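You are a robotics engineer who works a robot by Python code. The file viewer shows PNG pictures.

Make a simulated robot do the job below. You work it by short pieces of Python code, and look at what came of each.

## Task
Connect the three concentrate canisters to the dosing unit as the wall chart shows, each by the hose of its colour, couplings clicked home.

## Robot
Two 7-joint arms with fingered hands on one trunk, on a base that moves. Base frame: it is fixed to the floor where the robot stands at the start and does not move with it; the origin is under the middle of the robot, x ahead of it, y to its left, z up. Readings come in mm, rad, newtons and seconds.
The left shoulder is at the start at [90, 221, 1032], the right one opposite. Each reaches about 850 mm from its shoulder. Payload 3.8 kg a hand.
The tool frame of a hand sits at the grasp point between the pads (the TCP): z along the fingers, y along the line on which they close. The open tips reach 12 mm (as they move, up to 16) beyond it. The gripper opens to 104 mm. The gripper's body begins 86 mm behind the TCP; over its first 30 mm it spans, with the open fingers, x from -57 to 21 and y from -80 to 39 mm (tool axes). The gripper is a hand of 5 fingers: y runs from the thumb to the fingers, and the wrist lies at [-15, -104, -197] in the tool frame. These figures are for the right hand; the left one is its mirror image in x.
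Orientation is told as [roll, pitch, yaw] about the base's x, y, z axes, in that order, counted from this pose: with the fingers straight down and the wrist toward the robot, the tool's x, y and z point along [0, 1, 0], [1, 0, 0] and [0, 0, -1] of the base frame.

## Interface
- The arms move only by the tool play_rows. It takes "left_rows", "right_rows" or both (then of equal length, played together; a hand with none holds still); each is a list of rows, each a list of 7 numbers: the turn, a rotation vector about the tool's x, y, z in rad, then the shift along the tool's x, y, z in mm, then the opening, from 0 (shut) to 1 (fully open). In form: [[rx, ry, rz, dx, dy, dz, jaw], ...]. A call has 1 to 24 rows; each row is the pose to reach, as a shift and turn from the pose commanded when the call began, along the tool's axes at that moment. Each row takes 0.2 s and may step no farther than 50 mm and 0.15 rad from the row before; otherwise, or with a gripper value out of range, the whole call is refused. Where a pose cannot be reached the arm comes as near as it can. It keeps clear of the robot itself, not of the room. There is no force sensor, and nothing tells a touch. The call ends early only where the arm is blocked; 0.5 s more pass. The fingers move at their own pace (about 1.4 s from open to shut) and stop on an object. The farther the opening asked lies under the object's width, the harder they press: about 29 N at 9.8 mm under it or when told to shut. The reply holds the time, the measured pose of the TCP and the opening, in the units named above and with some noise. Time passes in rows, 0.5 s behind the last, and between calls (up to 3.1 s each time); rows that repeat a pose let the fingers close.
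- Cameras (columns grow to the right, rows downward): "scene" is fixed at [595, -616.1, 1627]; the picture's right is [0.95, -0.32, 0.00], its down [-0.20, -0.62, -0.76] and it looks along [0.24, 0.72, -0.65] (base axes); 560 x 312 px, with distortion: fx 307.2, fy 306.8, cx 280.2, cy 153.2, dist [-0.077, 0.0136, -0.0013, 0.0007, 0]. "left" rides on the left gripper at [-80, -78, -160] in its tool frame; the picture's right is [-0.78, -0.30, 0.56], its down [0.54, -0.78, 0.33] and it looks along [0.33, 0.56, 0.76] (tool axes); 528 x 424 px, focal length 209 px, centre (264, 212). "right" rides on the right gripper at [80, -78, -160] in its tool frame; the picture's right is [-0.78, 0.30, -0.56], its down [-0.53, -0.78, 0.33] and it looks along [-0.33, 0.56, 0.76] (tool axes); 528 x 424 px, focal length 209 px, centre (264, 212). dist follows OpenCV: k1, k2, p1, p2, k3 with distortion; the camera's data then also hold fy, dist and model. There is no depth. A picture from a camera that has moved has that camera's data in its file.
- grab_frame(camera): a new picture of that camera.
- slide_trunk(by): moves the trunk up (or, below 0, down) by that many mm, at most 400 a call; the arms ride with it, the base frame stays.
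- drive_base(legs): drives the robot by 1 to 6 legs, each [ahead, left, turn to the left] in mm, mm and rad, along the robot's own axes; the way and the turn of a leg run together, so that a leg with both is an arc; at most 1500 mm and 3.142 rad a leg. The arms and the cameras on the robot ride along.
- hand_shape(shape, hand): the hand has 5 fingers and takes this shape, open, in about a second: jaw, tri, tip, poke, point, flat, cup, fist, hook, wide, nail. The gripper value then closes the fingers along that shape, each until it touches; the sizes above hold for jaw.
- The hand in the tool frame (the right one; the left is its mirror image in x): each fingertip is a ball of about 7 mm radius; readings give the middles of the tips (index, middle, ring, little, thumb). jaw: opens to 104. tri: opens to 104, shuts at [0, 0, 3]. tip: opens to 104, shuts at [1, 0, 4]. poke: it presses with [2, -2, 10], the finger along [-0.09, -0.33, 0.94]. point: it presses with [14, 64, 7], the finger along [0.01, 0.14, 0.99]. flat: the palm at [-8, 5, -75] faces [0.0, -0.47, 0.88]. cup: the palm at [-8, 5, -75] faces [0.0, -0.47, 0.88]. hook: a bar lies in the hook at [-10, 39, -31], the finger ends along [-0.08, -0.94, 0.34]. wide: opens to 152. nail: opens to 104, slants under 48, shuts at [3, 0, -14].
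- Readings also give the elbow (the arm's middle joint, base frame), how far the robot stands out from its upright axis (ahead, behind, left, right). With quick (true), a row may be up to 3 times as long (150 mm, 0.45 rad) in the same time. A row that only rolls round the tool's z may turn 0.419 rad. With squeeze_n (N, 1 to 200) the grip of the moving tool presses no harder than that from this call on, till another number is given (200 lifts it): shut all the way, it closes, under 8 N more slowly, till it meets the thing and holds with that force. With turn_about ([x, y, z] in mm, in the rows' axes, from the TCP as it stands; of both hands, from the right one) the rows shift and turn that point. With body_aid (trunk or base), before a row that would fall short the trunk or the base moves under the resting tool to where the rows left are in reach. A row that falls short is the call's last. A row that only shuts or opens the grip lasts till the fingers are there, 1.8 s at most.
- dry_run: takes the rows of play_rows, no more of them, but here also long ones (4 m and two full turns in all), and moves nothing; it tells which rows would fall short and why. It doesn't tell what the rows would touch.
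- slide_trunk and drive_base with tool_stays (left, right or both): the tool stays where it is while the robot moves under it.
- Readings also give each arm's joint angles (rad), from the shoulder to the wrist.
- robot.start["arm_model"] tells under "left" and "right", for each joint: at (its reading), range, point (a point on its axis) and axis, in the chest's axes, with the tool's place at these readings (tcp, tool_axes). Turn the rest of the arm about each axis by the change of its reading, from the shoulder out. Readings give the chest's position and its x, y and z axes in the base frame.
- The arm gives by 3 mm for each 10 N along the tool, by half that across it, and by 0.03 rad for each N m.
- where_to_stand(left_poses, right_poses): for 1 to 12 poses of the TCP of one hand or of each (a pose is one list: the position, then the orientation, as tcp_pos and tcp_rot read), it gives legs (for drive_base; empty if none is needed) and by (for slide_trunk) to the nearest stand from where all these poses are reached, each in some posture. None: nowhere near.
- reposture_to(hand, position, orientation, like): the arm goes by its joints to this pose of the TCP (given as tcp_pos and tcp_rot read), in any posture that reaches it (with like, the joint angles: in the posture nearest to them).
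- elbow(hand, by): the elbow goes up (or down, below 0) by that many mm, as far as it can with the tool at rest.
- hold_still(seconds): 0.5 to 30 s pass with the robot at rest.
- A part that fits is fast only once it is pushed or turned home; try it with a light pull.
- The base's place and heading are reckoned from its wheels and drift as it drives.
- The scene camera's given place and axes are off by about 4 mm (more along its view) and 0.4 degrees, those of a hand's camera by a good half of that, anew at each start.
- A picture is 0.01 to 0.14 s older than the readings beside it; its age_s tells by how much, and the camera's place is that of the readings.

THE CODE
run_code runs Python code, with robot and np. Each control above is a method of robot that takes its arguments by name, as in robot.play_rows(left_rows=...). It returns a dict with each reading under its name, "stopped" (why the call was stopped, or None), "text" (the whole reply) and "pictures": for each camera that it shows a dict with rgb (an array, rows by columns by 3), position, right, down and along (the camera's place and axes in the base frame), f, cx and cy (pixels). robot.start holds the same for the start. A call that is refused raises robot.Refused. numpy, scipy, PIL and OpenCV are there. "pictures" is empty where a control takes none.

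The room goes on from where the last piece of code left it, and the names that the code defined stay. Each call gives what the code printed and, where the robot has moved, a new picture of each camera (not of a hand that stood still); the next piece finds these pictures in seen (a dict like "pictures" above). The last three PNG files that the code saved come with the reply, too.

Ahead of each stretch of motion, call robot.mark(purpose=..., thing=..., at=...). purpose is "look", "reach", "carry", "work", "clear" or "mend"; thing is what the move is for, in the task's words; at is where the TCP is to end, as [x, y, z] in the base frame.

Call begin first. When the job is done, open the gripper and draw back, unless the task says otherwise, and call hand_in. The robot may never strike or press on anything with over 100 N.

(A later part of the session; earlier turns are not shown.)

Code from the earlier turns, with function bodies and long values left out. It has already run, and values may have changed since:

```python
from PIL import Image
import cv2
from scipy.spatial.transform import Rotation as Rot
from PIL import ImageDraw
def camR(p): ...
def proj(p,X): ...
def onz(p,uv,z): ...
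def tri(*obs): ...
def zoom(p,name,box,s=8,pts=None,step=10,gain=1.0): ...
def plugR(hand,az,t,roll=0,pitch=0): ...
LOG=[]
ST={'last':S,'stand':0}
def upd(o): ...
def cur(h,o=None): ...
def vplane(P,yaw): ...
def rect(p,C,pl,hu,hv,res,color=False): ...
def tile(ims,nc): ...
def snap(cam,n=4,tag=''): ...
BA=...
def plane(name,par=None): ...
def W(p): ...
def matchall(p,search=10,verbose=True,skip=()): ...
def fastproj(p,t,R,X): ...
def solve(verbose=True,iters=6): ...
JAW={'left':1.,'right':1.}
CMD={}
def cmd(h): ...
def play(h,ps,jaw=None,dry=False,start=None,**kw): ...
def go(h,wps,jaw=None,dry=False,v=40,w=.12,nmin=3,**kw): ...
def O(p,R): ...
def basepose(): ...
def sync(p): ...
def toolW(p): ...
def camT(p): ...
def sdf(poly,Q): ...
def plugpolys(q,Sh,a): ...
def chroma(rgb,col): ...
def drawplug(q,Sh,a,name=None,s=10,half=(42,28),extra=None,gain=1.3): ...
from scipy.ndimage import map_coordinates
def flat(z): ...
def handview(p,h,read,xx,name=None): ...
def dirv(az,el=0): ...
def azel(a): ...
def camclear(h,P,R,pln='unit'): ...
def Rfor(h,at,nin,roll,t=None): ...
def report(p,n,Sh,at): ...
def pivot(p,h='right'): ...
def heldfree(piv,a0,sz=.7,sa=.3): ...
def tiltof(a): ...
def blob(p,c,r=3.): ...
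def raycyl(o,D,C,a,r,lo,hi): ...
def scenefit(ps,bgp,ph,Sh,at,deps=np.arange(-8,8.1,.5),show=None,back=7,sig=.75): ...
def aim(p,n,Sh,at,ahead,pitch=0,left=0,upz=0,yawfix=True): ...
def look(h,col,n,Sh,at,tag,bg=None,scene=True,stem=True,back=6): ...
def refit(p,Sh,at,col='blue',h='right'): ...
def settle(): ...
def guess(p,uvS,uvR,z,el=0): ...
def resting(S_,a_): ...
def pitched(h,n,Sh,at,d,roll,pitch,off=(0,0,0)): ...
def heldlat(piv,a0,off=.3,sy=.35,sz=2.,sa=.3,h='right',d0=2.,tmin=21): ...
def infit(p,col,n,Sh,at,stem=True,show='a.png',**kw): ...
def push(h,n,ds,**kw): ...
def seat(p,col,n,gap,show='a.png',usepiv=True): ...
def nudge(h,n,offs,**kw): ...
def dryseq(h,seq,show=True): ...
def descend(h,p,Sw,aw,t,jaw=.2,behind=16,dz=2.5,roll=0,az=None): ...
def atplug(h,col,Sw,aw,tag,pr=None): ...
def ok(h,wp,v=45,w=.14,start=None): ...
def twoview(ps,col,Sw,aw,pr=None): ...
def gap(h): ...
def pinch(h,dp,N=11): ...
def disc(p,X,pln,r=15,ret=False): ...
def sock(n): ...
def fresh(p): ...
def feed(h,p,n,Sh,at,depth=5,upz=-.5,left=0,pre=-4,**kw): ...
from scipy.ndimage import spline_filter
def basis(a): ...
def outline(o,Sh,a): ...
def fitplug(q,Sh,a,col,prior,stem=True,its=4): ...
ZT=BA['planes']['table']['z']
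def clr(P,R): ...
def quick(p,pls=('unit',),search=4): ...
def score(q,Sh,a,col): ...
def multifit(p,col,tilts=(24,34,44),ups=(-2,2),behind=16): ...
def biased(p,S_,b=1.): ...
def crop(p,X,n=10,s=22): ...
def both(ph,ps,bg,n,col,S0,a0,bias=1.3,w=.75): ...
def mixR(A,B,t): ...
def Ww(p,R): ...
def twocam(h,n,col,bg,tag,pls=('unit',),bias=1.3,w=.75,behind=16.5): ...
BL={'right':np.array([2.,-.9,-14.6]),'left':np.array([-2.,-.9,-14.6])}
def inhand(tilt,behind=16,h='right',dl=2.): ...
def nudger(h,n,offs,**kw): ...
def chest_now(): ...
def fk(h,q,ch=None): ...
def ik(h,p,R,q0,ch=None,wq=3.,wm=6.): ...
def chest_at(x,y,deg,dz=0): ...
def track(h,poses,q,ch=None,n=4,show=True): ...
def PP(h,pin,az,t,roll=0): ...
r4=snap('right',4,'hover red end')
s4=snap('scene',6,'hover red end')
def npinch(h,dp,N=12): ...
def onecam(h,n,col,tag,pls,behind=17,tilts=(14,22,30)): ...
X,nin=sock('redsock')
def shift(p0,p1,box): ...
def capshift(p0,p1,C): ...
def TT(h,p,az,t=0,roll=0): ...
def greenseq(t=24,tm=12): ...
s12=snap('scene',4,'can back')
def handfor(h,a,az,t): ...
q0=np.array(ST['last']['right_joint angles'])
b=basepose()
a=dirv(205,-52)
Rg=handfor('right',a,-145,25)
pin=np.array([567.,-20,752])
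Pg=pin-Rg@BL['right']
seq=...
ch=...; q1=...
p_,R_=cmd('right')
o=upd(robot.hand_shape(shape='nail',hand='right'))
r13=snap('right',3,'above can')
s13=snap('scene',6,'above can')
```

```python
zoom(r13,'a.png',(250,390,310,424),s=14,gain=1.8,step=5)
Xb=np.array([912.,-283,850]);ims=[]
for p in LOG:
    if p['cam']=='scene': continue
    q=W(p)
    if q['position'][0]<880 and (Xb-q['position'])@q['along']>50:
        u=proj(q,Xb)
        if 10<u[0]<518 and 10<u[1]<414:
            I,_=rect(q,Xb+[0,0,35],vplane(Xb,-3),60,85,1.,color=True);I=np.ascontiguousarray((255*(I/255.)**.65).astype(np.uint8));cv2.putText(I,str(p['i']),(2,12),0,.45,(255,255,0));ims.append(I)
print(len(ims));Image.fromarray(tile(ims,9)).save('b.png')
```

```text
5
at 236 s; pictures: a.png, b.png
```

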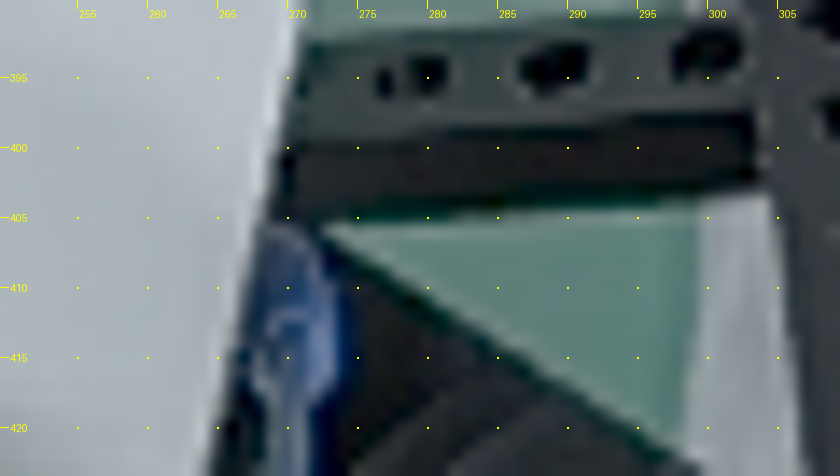

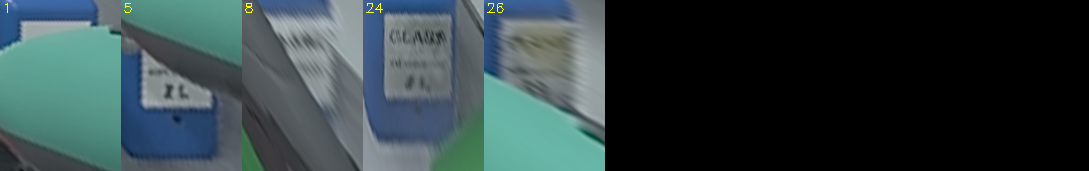

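```python
Bc,res=tri((W(s13),(217.7,247.8)),(W(r13),(270.2,411.8)));print('blue body',Bc,res)
Bt,res=tri((W(s13),(219.6,244)),(W(r13),(270.2,416)));print('tail',Bt,res,azel((Bc-Bt)/np.linalg.norm(Bc-Bt)))
def capfit(obs,C0):
    """centre of a cap's top from its bright disc"""
    out=[]
    for p in obs:
        q=W(p);I,_=rect(q,C0,dict(u=np.array([1.,0,0]),v=np.array([0,1.,0])),30,30,.25);m=(I>.5*(np.median(I[100:140,100:140])+np.percentile(I,25))).astype(np.uint8)
        out.append(np.array(Image.fromarray(I.clip(0,255).astype(np.uint8)).convert('RGB')));cv2.circle(out[-1],(120,120),80,(255,255,0))
    return out
Cb,res=tri((W(s13),(388.5,236.3)),(W(r13),(236.5,155.3)));print('blue cap',Cb,res)
Cg,res=tri((W(s13),(338.8,201.3)),(W(r13),(229.5,261)));print('green cap',Cg,res)
ims=capfit([s13,r13,LOG[159]],Cb)+capfit([s13,r13],Cg)
Image.fromarray(tile(ims,3)).save('a.png')
Xb=Cb-65*dirv(-3,0);Xb[2]=850.2;ims=[]
for p in (LOG[5],LOG[24],s13):
    I,_=rect(W(p),Xb+[0,0,30],vplane(Xb,-3),60,85,.25,color=True);I=np.ascontiguousarray((255*(I/255.)**.65).astype(np.uint8));cv2.circle(I,(240,460),28,(255,255,0));ims.append(I)
I,_=rect(W(r4),X+[0,0,30],plane('red'),60,85,.25,color=True);I=np.ascontiguousarray((255*(I/255.)**.65).astype(np.uint8));cv2.circle(I,(240,460),28,(255,255,0));ims.append(I)
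Image.fromarray(np.hstack(ims)).resize((1443,511)).save('b.png');print(Xb)
```

```text
blue body [566.15  10.02 703.18] [[-0.0, -0.0], [-0.0, -0.0]]
tail [574.97  14.57 716.65] [[-0.1, -0.2], [-0.1, -0.4]] [-152.69  -53.64]
blue cap [ 977.98 -281.9   986.88] [[0.0, -0.0], [0.0, 0.1]]
green cap [ 912.81 -138.37  984.77] [[-0.0, -0.0], [-0.0, -0.1]]
[ 913.06 -278.5   850.2 ]
at 236 s; pictures: a.png, b.png
```

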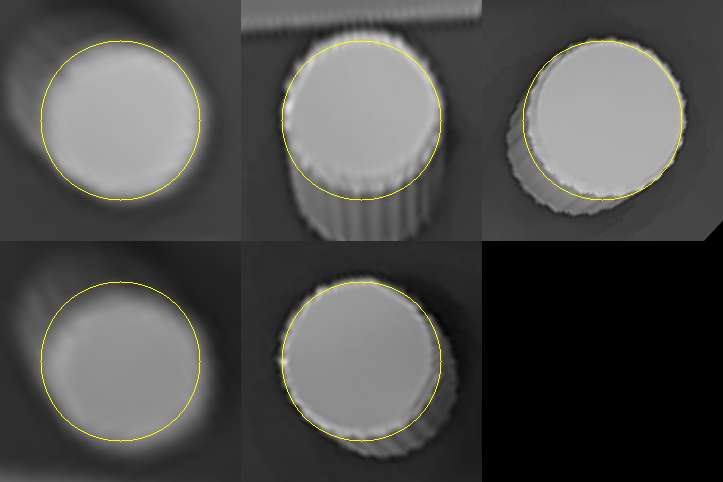

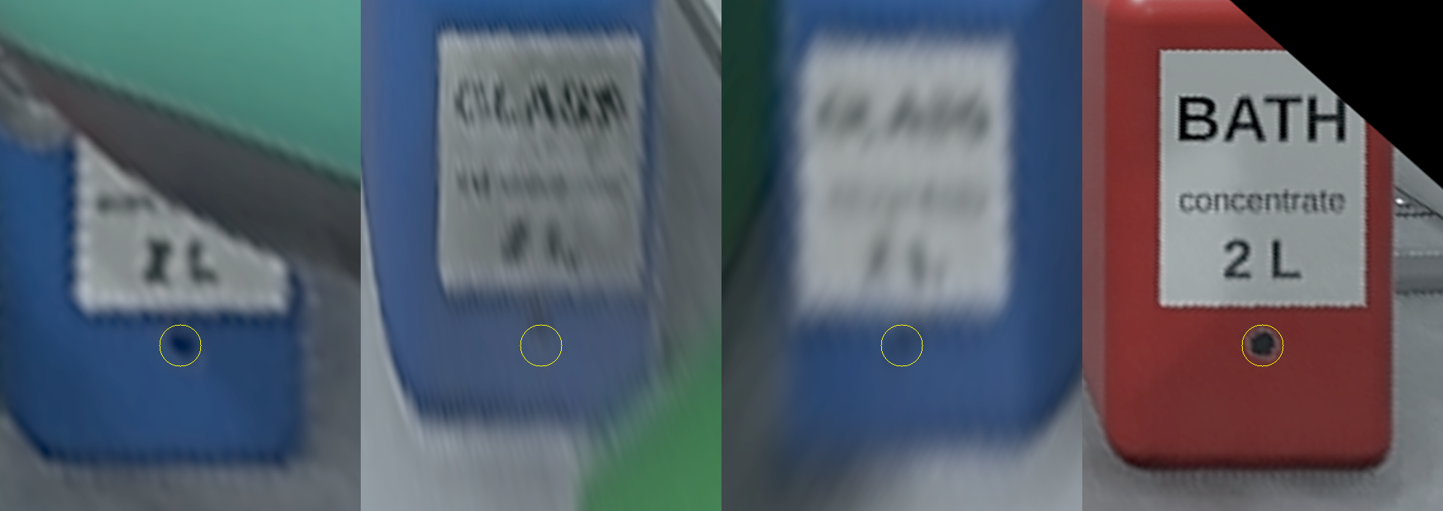

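```python
a=dirv(-163,-58);Rg=handfor('right',a,-143,25);pin=Bc-5*a;Pg=pin-Rg@BL['right'];Phov=Pg-Rg[:,2]*42
for mid in (((790,-150,1010),-45,0),((770,-140,990),-55,-3)):
    wpw=[PP('right',mid[0],mid[1],mid[2]),PP('right',[660,-80,890],-108,-12),PP('right',[580,-15,800],-130,-28),(Phov,Rg)]
    wpw[2]=(wpw[2][0],mixR(wpw[1][1],Rg,.8))
    wps=[O(*w) for w in wpw]
    if ok('right',wps+[O(Pg,Rg)]): break
out=track('right',wpw+[(Pg,Rg)],np.array(ST['last']['right_joint angles']),n=4)
```

```text
23 every row is in reach
[ 788. -149.  995.] q [ 0.05  2.1  -0.52  1.89 -1.19  1.6  -0.08] err 0.0 margin 0.35 (j6) elbow [ 622. -219. 1372.] wrist [ 851.  -65. 1193.]
[661. -75. 876.] q [ 0.17  2.04 -1.05  2.08 -0.6   0.92  0.39] err 0.0 margin 0.43 (j4) elbow [ 610. -244. 1347.] wrist [ 752. -132. 1072.]
[585.  -8. 788.] q [ 0.68  1.79 -1.98  2.16  0.43  0.44 -0.66] err 0.0 margin 0.34 (j4) elbow [ 595. -280. 1260.] wrist [ 596. -157.  954.]
[558.   1. 731.] q [ 0.65  1.5  -2.19  1.99  1.07  0.69 -1.25] err 0.0 margin 0.38 (j3) elbow [ 628. -252. 1189.] wrist [ 543. -161.  884.]
[576.  18. 697.] q [ 0.65  1.36 -2.16  1.86  1.13  0.7  -1.23] err 0.0 margin 0.38 (j3) elbow [ 640. -232. 1157.] wrist [ 560. -144.  850.]
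at 238 s; pictures: scene
```

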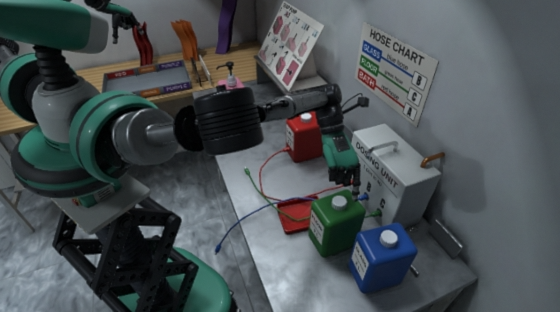

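```python
robot.mark(purpose='mend',thing='blue hose free coupling',at=[float(x) for x in O(Pg,Rg)[0]])
go('right',wps,v=45,w=.14,jaw=.32)
r14=snap('right',4,'hover blue end');s14=snap('scene',6,'hover blue end')
zoom(r14,'a.png',(190,190,340,320),s=7,gain=1.6,pts=[proj(W(r14),Bc+k*a) for k in (-12,0,12,25)])
zoom(s14,'b.png',(185,205,265,285),s=11,gain=1.4)
```

```text
right at [560.1   6.3 731.9] err [-1.08 -0.44  0.84] rot err mrad [-2.91 -2.76 -0.63] w 32.8 elbow [628.7, -248.5, 1188.5]
at 243 s; pictures: scene, right, a.png, b.png
```

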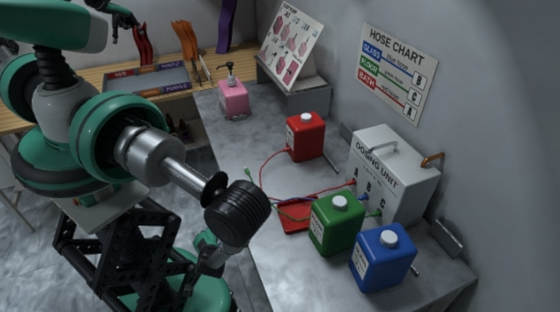

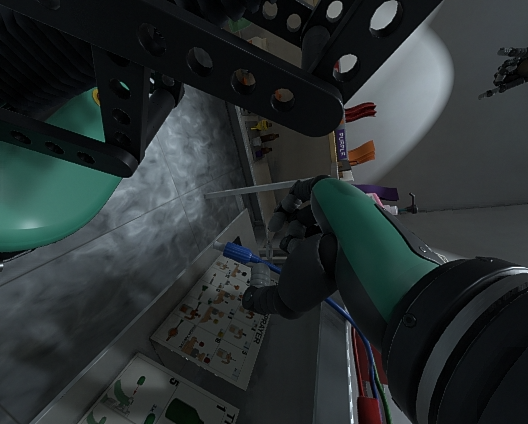

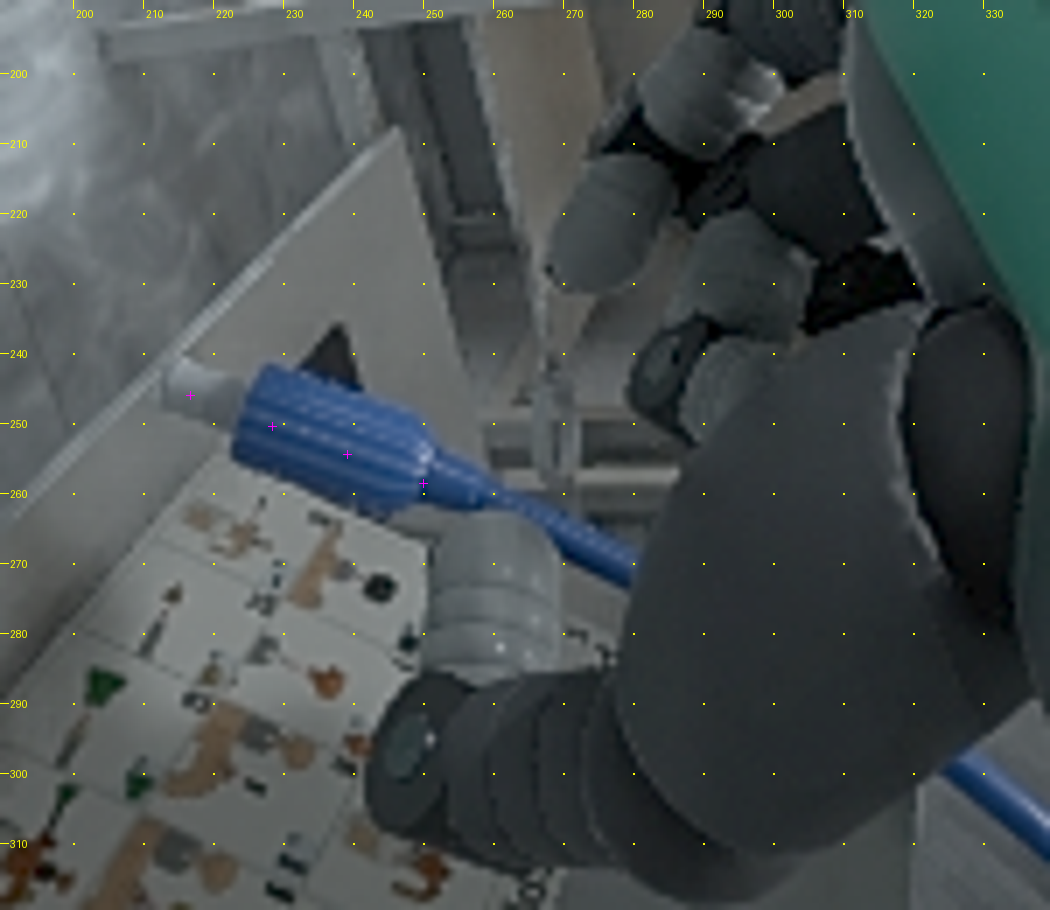

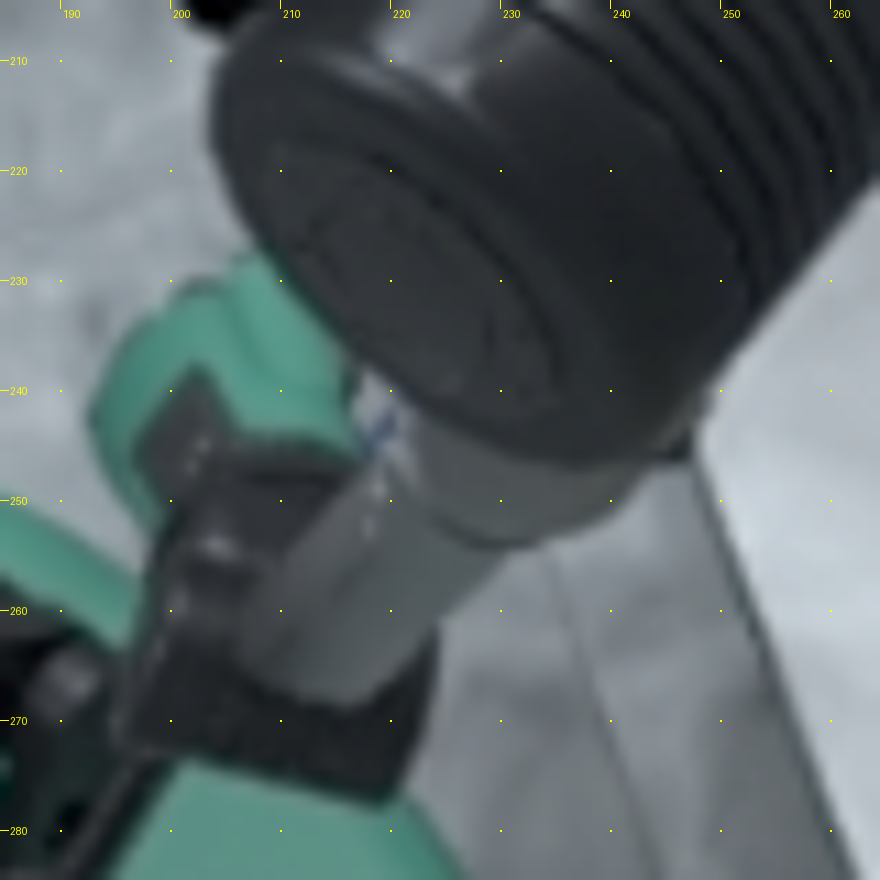

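```python
qs,qr=W(s13),W(r13)
def pr3(S_,a_):
    u=proj(qs,np.array([S_-12*a_,S_+12*a_,S_-30*a_]));d=u[1]-u[2];ang=np.degrees(np.arctan2(-d[0],d[1]))
    return list((u[0]-[217.7,247.8])/.4)+[(ang-25.5)/2]+list((proj(qr,S_-12*a_)-[270.2,411.8])/1.5)
Sw,aw,E=fitplug(W(r14),Bc+14*a,a,'blue',pr3,its=5);print(Sw,azel(aw),np.round(pr3(Sw,aw),1),Sw-12*aw)
drawplug(W(r14),Sw,aw,'a.png',s=10,extra=E,gain=1.5);drawplug(qs,Sw,aw,'b.png',s=22,half=(14,18),gain=1.5)
```

```text
[558.11   9.4  689.49] [-162.74  -59.31] [-1.4  1.  -0.4 -0.2  0.2] [563.96  11.22 699.81]
at 243 s; pictures: a.png, b.png
```

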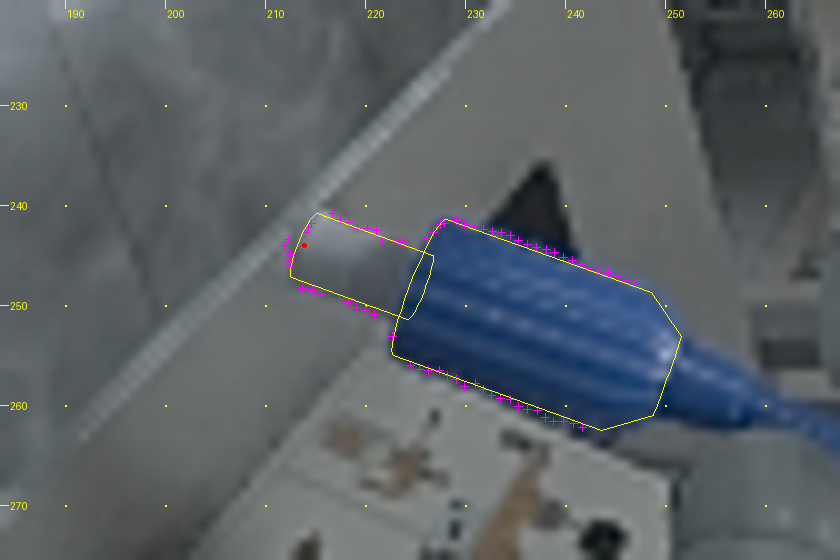

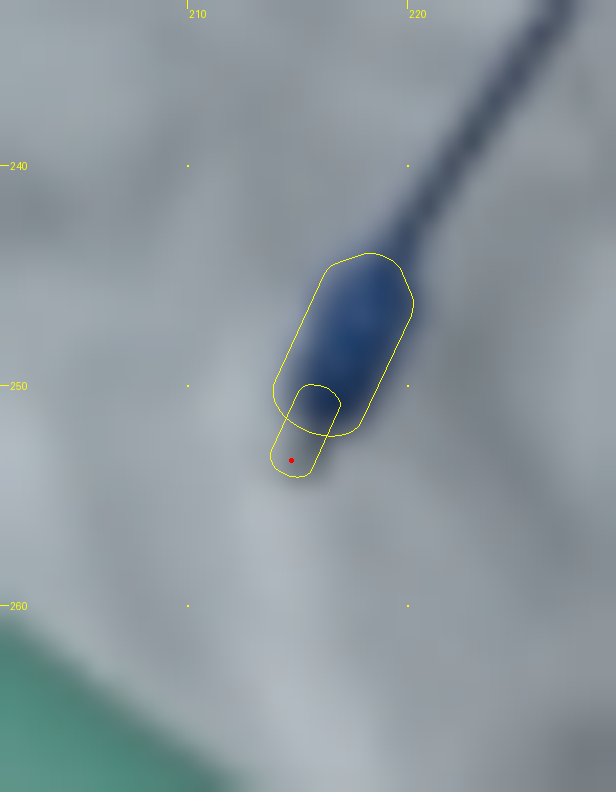

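```python
u=W(r14)['position']-Sw;u/=np.linalg.norm(u);ims=[]
for d in (-4,0,4,8):
    im=zoom(qr,None,(258,398,284,424),s=12,gain=2.0,step=1000);dr=ImageDraw.Draw(im)
    for poly in plugpolys(qr,Sw+u*d,aw):
        A=poly[cv2.convexHull(poly.astype(np.float32),returnPoints=False)[:,0]];A=(A-[258,398]+.5)*12;dr.line([tuple(x) for x in A]+[tuple(A[0])],fill=(255,255,0))
    ims.append(np.array(im))
Image.fromarray(np.hstack(ims)).save('a.png')
def sizecue(p,S_,a_,col):
    q=W(p);t,R=np.array(q['position']),camR(q);al,rad,nd,kd=outline(t,S_,a_);C=spline_filter(chroma(p['rgb'],col));es=[]
    for sl in (slice(6,20),slice(27,41)):
        Xs=S_+al[sl,None]*a_+rad[sl];p0=fastproj(q,t,R,Xs);n=fastproj(q,t,R,Xs+nd[sl])-p0;ax=fastproj(q,t,R,Xs+a_)-p0;ax/=np.linalg.norm(ax,axis=1)[:,None];n-=ax*(n*ax).sum(1)[:,None];sc=np.linalg.norm(n,axis=1).mean();n/=np.linalg.norm(n,axis=1)[:,None]
        ts=np.arange(-2.5,2.51,.05);Q=p0[:,None]+ts[None,:,None]*n[:,None];pf=map_coordinates(C,[Q[...,1],Q[...,0]],order=3,prefilter=False).mean(0);es.append(ts[np.argmin(np.gradient(pf))]/sc)
    return round(sum(es),2),np.linalg.norm(t-S_).round()
print('hanging',sizecue(r14,Sw,aw,'blue'))
for tag,col in (('at red','red'),('at red2','red'),('at red3','red'),('at red end','red'),('at green','green'),('at blue','blue')):
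    for p in LOG:
        if p['tag']==tag and p['cam']=='right':
            P_,R_=toolW(p);a0=R_@np.array([.8,0,.6]);a0[2]=0;a0/=np.linalg.norm(a0);pv=P_+R_@pivot(p);pv[2]=808.1
            S_,a_,E=fitplug(W(p),pv+16*a0,a0,col,flat(ZT+7.5),its=6);print(tag,sizecue(p,S_,a_,col))
```

```text
hanging (np.float64(0.62), np.float64(226.0))
at red (np.float64(-0.14), np.float64(207.0))
at red2 (np.float64(0.33), np.float64(208.0))
at red3 (np.float64(0.22), np.float64(192.0))
at red end (np.float64(0.3), np.float64(188.0))
at green (np.float64(-0.09), np.float64(206.0))
at blue (np.float64(-0.19), np.float64(207.0))
at 243 s; pictures: a.png
```

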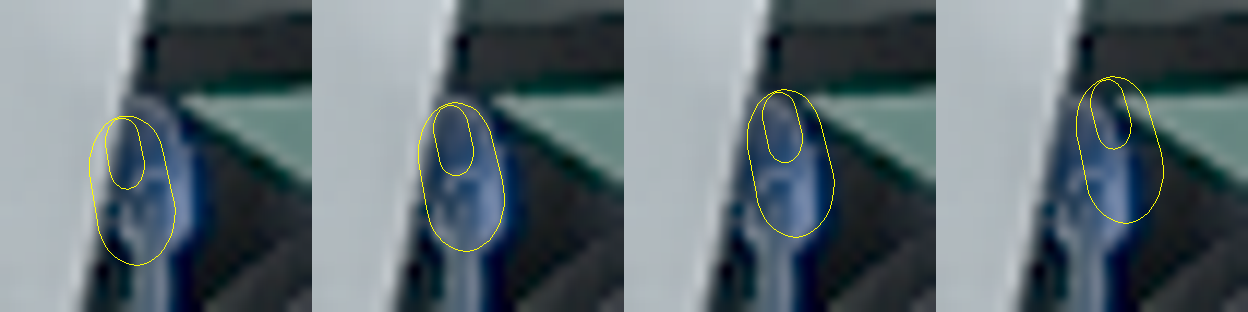

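```python
Sw=Sw+2*u;Rg=handfor('right',aw,-143,26);Hs,Ha=inhand(26,17,dl=.8);Pg=Sw-Rg@Hs;sync(r14)
wps=[O(Pg-Rg[:,2]*16,Rg),O(Pg,Rg)];assert ok('right',wps,v=12)
go('right',wps,v=12,jaw=.28)
r15=snap('right',4,'at blue end');P,R=toolW(r15)
S1,a1,E=fitplug(W(r15),Sw,aw,'blue',lambda S_,a_:list((S_-Sw)/1.5)+list((a_-aw)/.05),its=5)
def inrep(p,S_,a_):
    P,R=toolW(p);h=p['cam'];Sh,at=R.T@(S_-P),R.T@a_;d=pivot(p,h)-Sh;d2=d-at*(d@at);up=np.cross(at,[0,1,0.]);up*=-np.sign(up[2])
    print('pinch behind %.1f above %.1f lat(y) %.1f'%(-d@at,d2@up,d2[1]),np.round(tiltof(at),1));return Sh,at
print(S1-Sw,azel(a1));inrep(r15,S1,a1);print(sizecue(r15,S1,a1,'blue'));drawplug(W(r15),S1,a1,'a.png',s=10,half=(55,42),extra=E,gain=1.6)
```

```text
6 every row is in reach
right at [576.6  23.2 693.2] err [ 1.91  0.09 -1.69] rot err mrad [0.64 6.33 0.37] w 29.3 elbow [643.8, -228.4, 1154.8]
[-0.17 -0.73 -0.87] [-161.46  -59.76]
pinch behind 16.8 above 1.3 lat(y) 0.6 [26.6 -0.9]
(np.float64(0.12), np.float64(187.0))
at 245 s; pictures: scene, right, a.png
```

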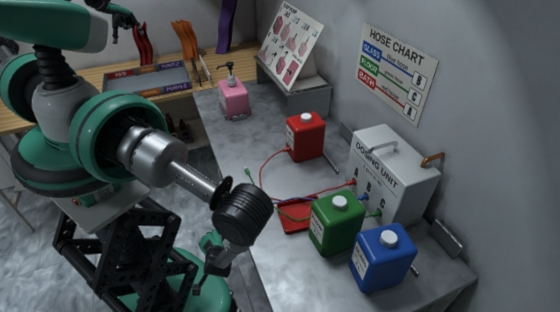

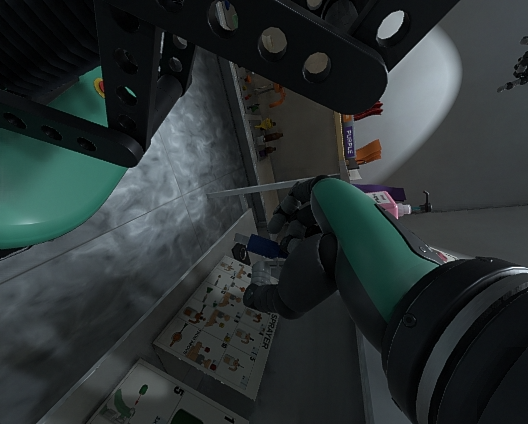

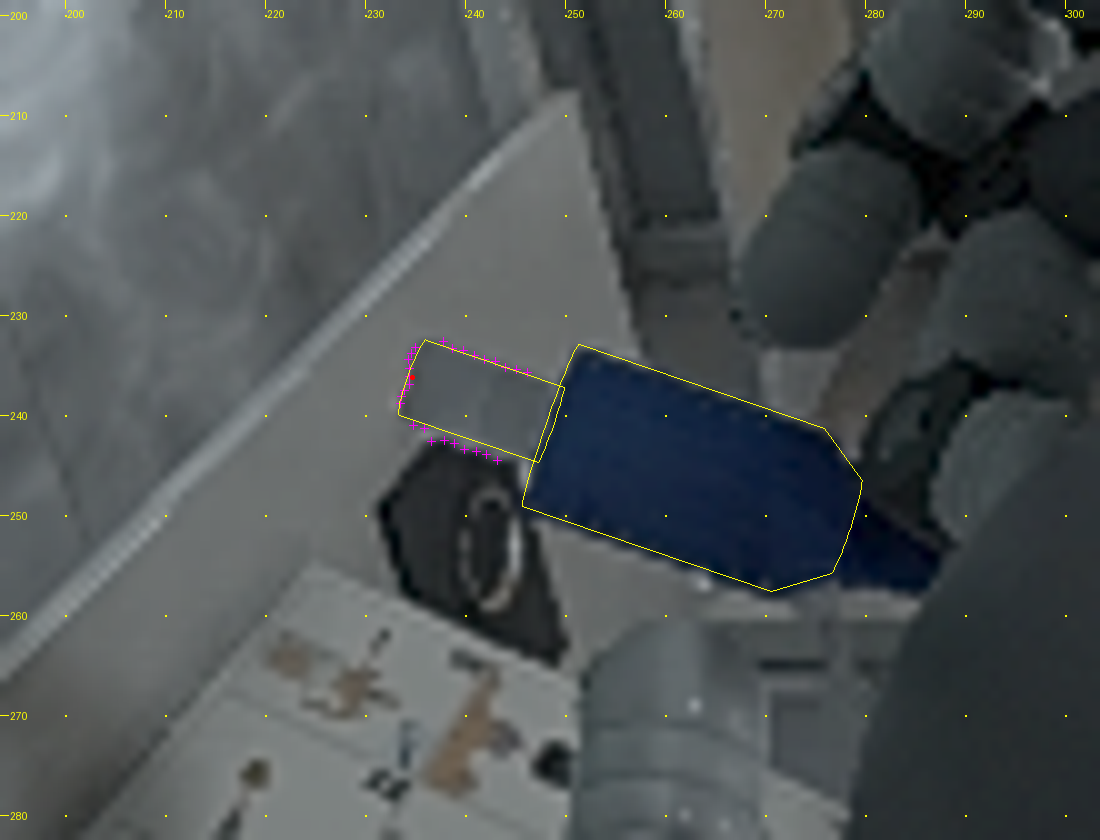

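```python
sync(r15);npinch('right',[0,0,0],12)
r16=snap('right',4,'pinch blue end');sc,S_,a_=multifit(r16,'blue',tilts=(18,26,34),ups=(-2,1),behind=17)
H1,A1=infit(r16,'blue',None,S_,a_,show='a.png',sa=.15,d0=1.3);print(ST['last']['right_fingertips'])
BS=(np.array([913.,-278.8,850.2]),dirv(-3,0));HS,HA=inhand(24,17,dl=1.3);Pt,Rt=pitched('right',BS,HS,HA,20,12,5);P,R=toolW(r16)
wpw=[PP('right',[562,0,770],-143,-25),PP('right',[585,-20,880],-140,0),PP('right',[630,-55,1020],-125,25),PP('right',[685,-180,1010],-85,30,4),PP('right',[770,-268,925],-35,29,10),(Pt,Rt)]
wpw[0]=(wpw[0][0],mixR(R,wpw[1][1],.35));wps=[O(*w) for w in wpw];ok('right',wps,v=40)
out=track('right',wpw,np.array(ST['last']['right_joint angles']),n=4)
```

```text
right at [576.4  22.9 693.1] err [ 2.09  0.51 -0.99] rot err mrad [ 0.36 -0.38 -2.39] w 9.8 elbow [643.8, -228.4, 1154.8]
gap 24.6
scores [(np.float64(5.6), 22), (np.float64(5.6), 21), (np.float64(5.6), 20), (np.float64(5.6), 21), (np.float64(5.3), 23), (np.float64(5.2), 23)]
in hand [17.85 -3.23 -8.33] tilt,yaw [18.3 -5.8] pinch behind shoulder 16.0 balls above axis 0.8 lat -0.3 gap 24.6
[[3.4, 10.4, -13.1], [-8.8, -2.8, -58.4], [-25.8, -6.0, -63.9], [-36.2, -6.9, -68.8], [2.5, -14.2, -15.1]]
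26 every row is in reach
[568.   6. 758.] q [ 0.73  1.67 -2.04  2.15  0.62  0.29 -0.7 ] err 0.0 margin 0.37 (j4) elbow [ 612. -270. 1232.] wrist [ 586. -129.  936.]
[586. -18. 865.] q [-0.24  2.18 -0.84  2.37 -0.1   0.41  0.57] err 0.0 margin 0.14 (j4) elbow [ 646. -193. 1374.] wrist [ 665.  -88. 1063.]
[ 627.  -58. 1006.] q [ 0.12  2.22 -0.63  2.22 -0.59  1.31  1.35] err 0.0 margin 0.15 (j4) elbow [ 602. -215. 1401.] wrist [ 768.  -39. 1178.]
[ 686. -186.  996.] q [ 0.16  2.22 -0.75  2.2  -1.16  1.5   0.92] err 0.0 margin 0.31 (j4) elbow [ 596. -223. 1399.] wrist [ 768.  -66. 1167.]
[ 775. -270.  911.] q [ 0.04  2.2  -1.05  2.18 -1.98  0.96  0.51] err 0.0 margin 0.30 (j4) elbow [ 609. -219. 1390.] wrist [ 729. -147. 1092.]
[ 868. -275.  835.] q [-0.05  1.94 -1.06  1.84 -2.48  0.66  0.29] err 0.0 margin 0.38 (j5) elbow [ 632. -240. 1319.] wrist [ 762. -203. 1018.]
at 248 s; pictures: scene, right, a.png
```

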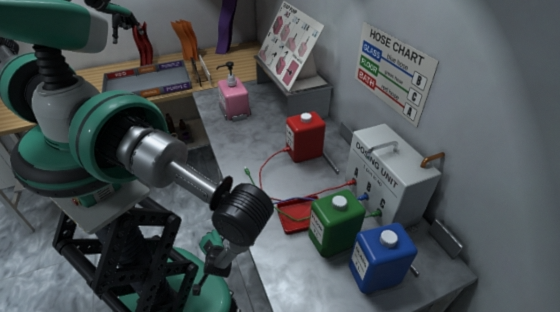

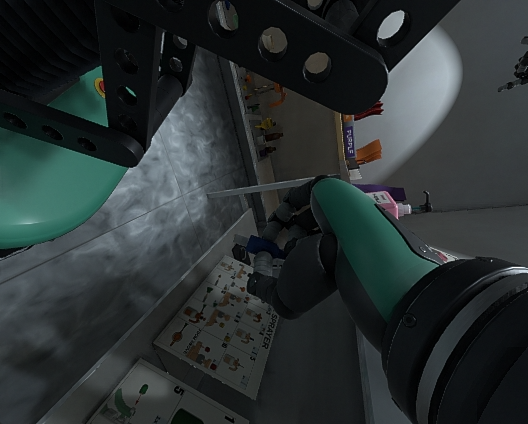

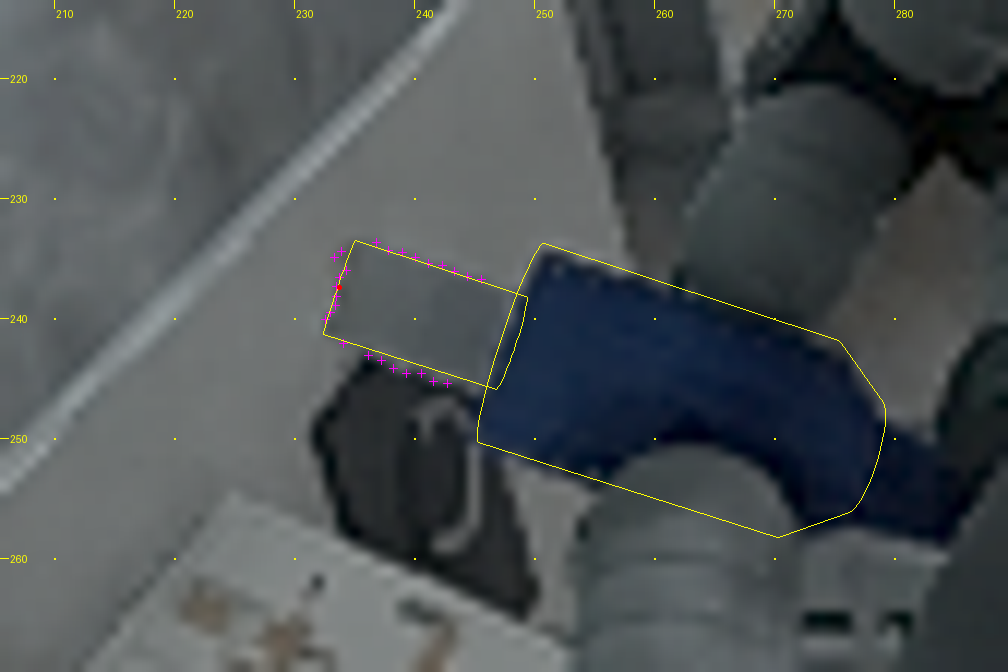

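```python
robot.mark(purpose='carry',thing='blue hose coupling to the blue canister',at=[float(x) for x in wps[-1][0]])
go('right',wps,v=40,w=.13);print(ST['last']['right_fingertips'])
r17=snap('right',4,'before bluesock');s17=snap('scene',6,'before bluesock')
zoom(r17,'a.png',(170,170,310,300),s=7,gain=1.4,pts=[proj(W(r17),BS[0])]);zoom(s17,'b.png',(230,140,420,305),s=5.5,gain=1.3,step=20)
```

```text
right at [ 674.5 -150.6 1001.5] err [ 0.92 -0.76  1.33] rot err mrad [ 1.15 -2.77  0.57] w 8.7 elbow [616.9, -180.4, 1419.6]
right at [ 873.1 -267.5  835.2] err [ 0.01 -0.56 -0.03] rot err mrad [2.42 1.98 4.08] w 9.0 elbow [640.9, -229.6, 1322.3]
[[3.5, 11.4, -13.6], [-9.5, -2.9, -58.1], [-25.6, -4.9, -66.6], [-37.2, -5.5, -69.6], [4.2, -13.8, -15.0]]
at 255 s; pictures: scene, right, a.png, b.png
```

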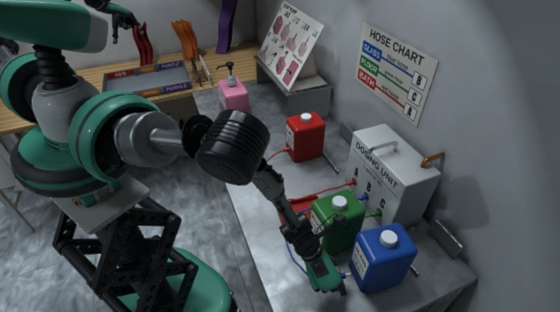

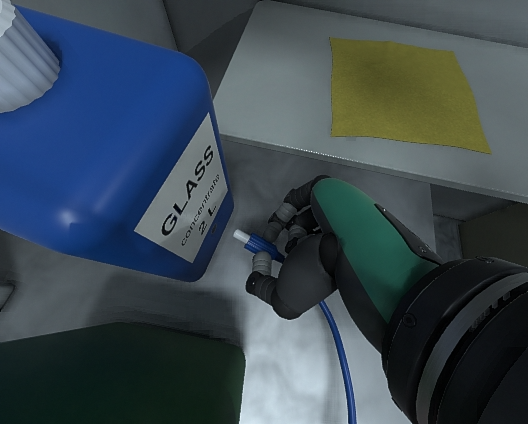

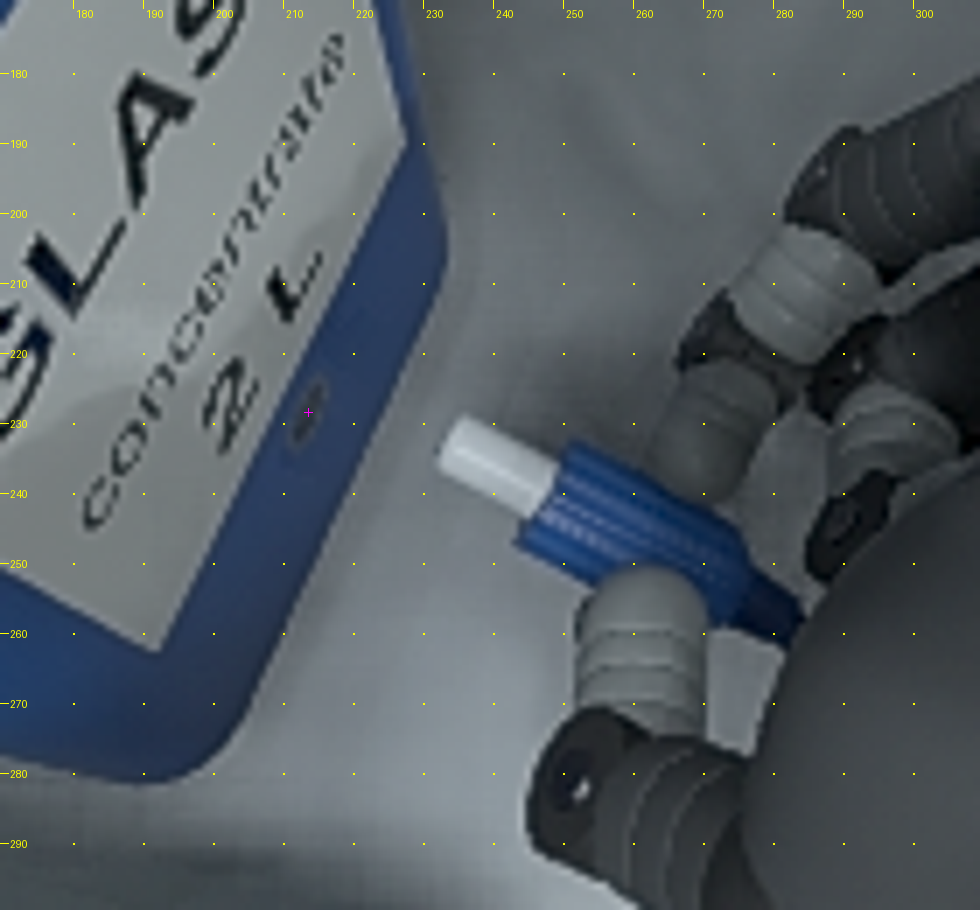

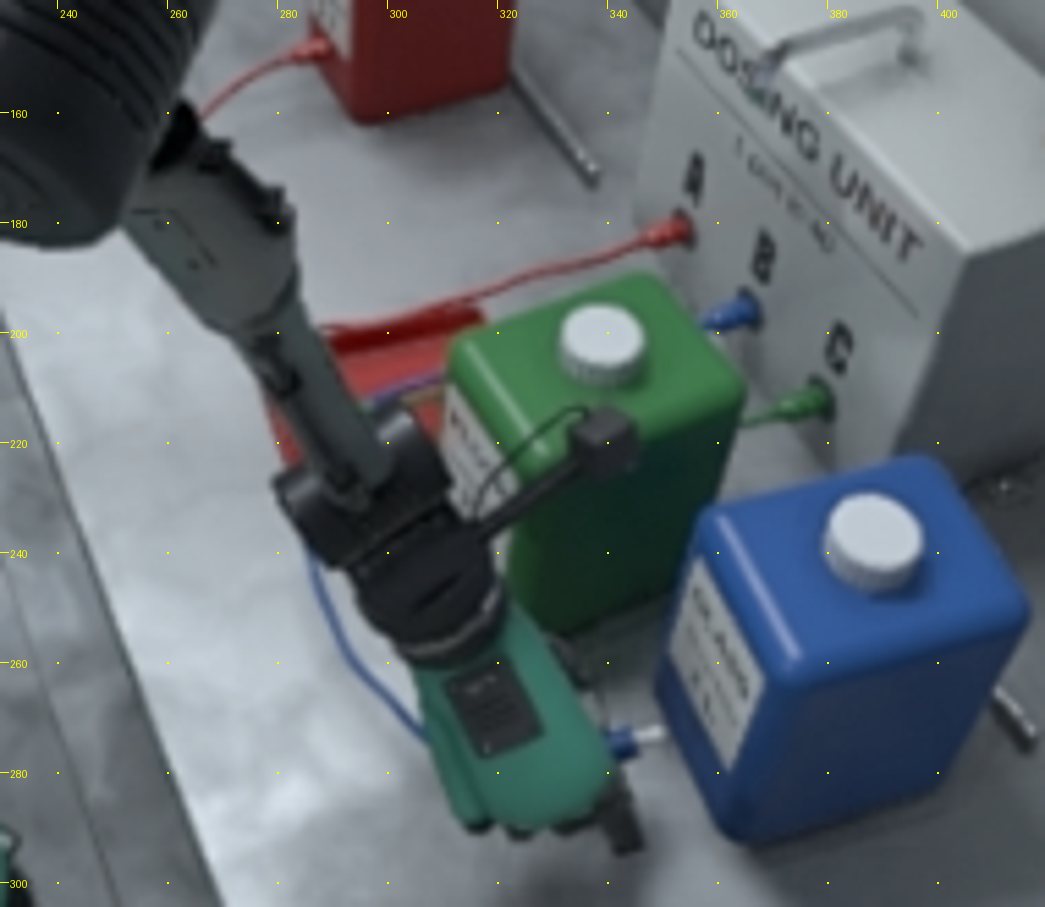

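```python
r17=snap('right',6,'before bluesock');s17=snap('scene',10,'before bluesock');q=W(r17)
def labelfit(p,X0,yaw0,ref=None):
    """slide and turn the canister's face until its label and socket look like the red one's"""
    from scipy.optimize import minimize
    q=W(p);T,_=rect(W(r4),XR+[0,0,30],PLR,44,42,.5);Tc,_=rect(W(r4),XR+[0,0,30],PLR,44,42,.5,color=True)
    lab=lambda I:I.astype(np.float32).min(2)
    Tm=cv2.GaussianBlur(lab(Tc),(0,0),2.5);Tm=(Tm-Tm.mean())/Tm.std()
    def cost(x):
        Xs=X0+[x[0],x[1],0];I,ok_=rect(q,Xs+[0,0,30],vplane(Xs,yaw0+x[2]),44,42,.5,color=True);I=cv2.GaussianBlur(lab(I),(0,0),2.)
        return -np.corrcoef(I.ravel(),Tm.ravel())[0,1]
    o=minimize(cost,[0,0,0],method='Nelder-Mead',options=dict(initial_simplex=np.vstack([np.zeros(3),np.diag([.8,.8,1.])]),xatol=.02,fatol=1e-6));print('label',o.x,-o.fun)
    return X0+[o.x[0],o.x[1],0],yaw0+o.x[2]
XR=sock('redsock')[0];PLR=plane('red')
Xb,yb=labelfit(r17,BS[0],-3);Xs_,ys_=labelfit(s17,BS[0],-3);print(Xb,yb,Xs_,ys_,onz(q,(213.5,228.7),850.2))
print('red check, scene',labelfit(s4,XR,2.17))
BS=(Xb,dirv(yb,0))
sc,S_,a_=multifit(r17,'blue',tilts=(14,22,30),ups=(-2,1),behind=16);H1,A1=infit(r17,'blue',BS,S_,a_,show='a.png',sa=.15,d0=1.3)
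H2=scenefit(s17,s13,r17,H1,A1,back=4,show='b.png');report(r17,BS,H2,A1);report(r17,BS,biased(r17,H2,-1.3),A1)
```

```text
label [ 0.02  0.03 -0.13] 0.9217427923333866
label [ 0.51 -0.18 -0.27] 0.9152664067817042
[ 913.02 -278.77  850.2 ] -3.1274543771103556 [ 913.51 -278.98  850.2 ] -3.26759023258246 [ 912.98 -278.31  850.2 ]
label [ 0.12 -1.83 -0.45] 0.787162074267782
red check, scene (array([914.8 , 273.85, 850.36]), np.float64(1.7219312101660416))
scores [(np.float64(15.9), 6), (np.float64(14.2), 13), (np.float64(14.2), 13), (np.float64(14.2), 13), (np.float64(14.2), 13), (np.float64(14.2), 13)]
in hand [18.64 -0.84 -7.16] tilt,yaw [5.  1.2] pinch behind shoulder 15.4 balls above axis 5.8 lat -0.0 gap 25.2
tip: ahead -19.85 left -2.14 up 3.99 axis az,el off [-5.35 23.21]
scene fit: toward camera 1.51 mm, rms 10.6 [14.8 12.8 11.2 10.6 11.3 13.1 15.6]
tip: ahead -20.06 left -1.79 up 5.44 axis az,el off [-5.35 23.21]
tip: ahead -19.91 left -2.08 up 4.19 axis az,el off [-5.35 23.21]
at 260 s; pictures: a.png, b.png
```

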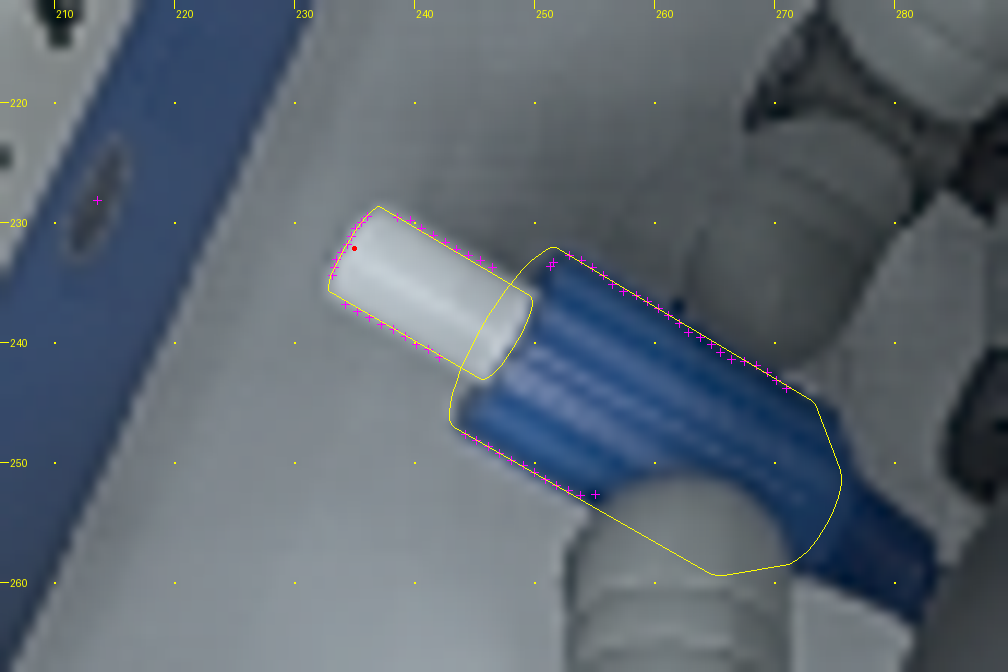

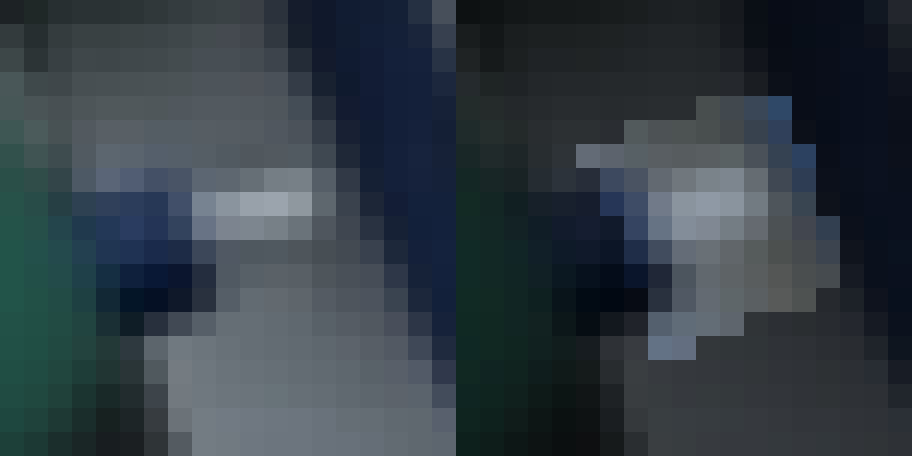

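```python
q=camT(r17);piv=pivot(r17);ims=[];fits={}
for t in (4,9,14,19,24,29):
    S0,a0=inhand(t,16,dl=2);a0=Rot.from_euler('z',6,degrees=True).apply(a0)
    pr=lambda S_,a_:[((piv-S_)-a_*((piv-S_)@a_))[1]/.3+1,(tiltof(a_)[0]-t)/.2]
    S_,a_,E=fitplug(q,H1,a0,'blue',pr,its=6);d=piv-S_;d2=d-a_*(d@a_);up=np.cross(a_,[0,1,0.]);up*=-np.sign(up[2])
    print('tilt',np.round(tiltof(a_),1),'score %.1f behind %.1f above %.1f'%(score(q,S_,a_,'blue'),-d@a_,d2@up));report(r17,BS,S_,a_)
    H2=scenefit(s17,s13,r17,S_,a_,back=5);report(r17,BS,H2,a_);fits[t]=(S_,a_,H2)
    P,R=toolW(r17);ims.append(np.hstack([drawplug(q,S_,a_,None,s=6,half=(30,22),gain=1.6),drawplug(W(s17),P+R@H2,R@a_,None,s=22,half=(8,6),gain=1.5)]))
Image.fromarray(tile(ims,2)).save('a.png')
```

```text
tilt [4.  0.8] score 15.9 behind 15.1 above 6.5
tip: ahead -19.87 left -2.19 up 3.79 axis az,el off [-5.26 24.25]
scene fit: toward camera 1.81 mm, rms 10.0 [14.4 12.1 10.5 10.  11.  13.2 15.9]
tip: ahead -20.13 left -1.77 up 5.53 axis az,el off [-5.26 24.25]
tilt [9.  3.3] score 15.9 behind 15.6 above 6.5
tip: ahead -19.07 left -2.89 up 1.23 axis az,el off [-6.59 18.8 ]
scene fit: toward camera 3.64 mm, rms 9.9 [15.  12.9 10.9  9.9 10.5 12.4 15. ]
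tip: ahead -19.58 left -2.05 up 4.73 axis az,el off [-6.59 18.8 ]
tilt [14.   5.7] score 14.2 behind 14.8 above 6.4
tip: ahead -19.68 left -3.37 up -1.70 axis az,el off [-7.69 13.4 ]
scene fit: toward camera 5.46 mm, rms 11.5 [14.9 13.3 11.9 11.5 12.  13.5]
tip: ahead -20.42 left -2.11 up 3.56 axis az,el off [-7.69 13.4 ]
tilt [19.   7.8] score 15.1 behind 16.0 above 6.4
tip: ahead -18.72 left -3.97 up -4.15 axis az,el off [-8.58  8.09]
scene fit: toward camera 7.59 mm, rms 9.8 [13.9 12.3 10.7  9.8]
tip: ahead -19.77 left -2.23 up 3.17 axis az,el off [-8.58  8.09]
tilt [24. 10.] score 14.0 behind 16.0 above 6.6
tip: ahead -19.11 left -4.50 up -7.13 axis az,el off [-9.61  2.77]
scene fit: toward camera 8.00 mm, rms 13.1 [16.5 15.5 14.4 13.1]
tip: ahead -20.19 left -2.66 up 0.58 axis az,el off [-9.61  2.77]
tilt [29.  11.9] score 13.7 behind 16.4 above 6.7
tip: ahead -19.36 left -4.97 up -9.99 axis az,el off [-10.49  -2.44]
scene fit: toward camera 8.00 mm, rms 17.4 [17.7 17.6 17.6 17.4]
tip: ahead -20.42 left -3.14 up -2.28 axis az,el off [-10.49  -2.44]
at 260 s; pictures: a.png
```

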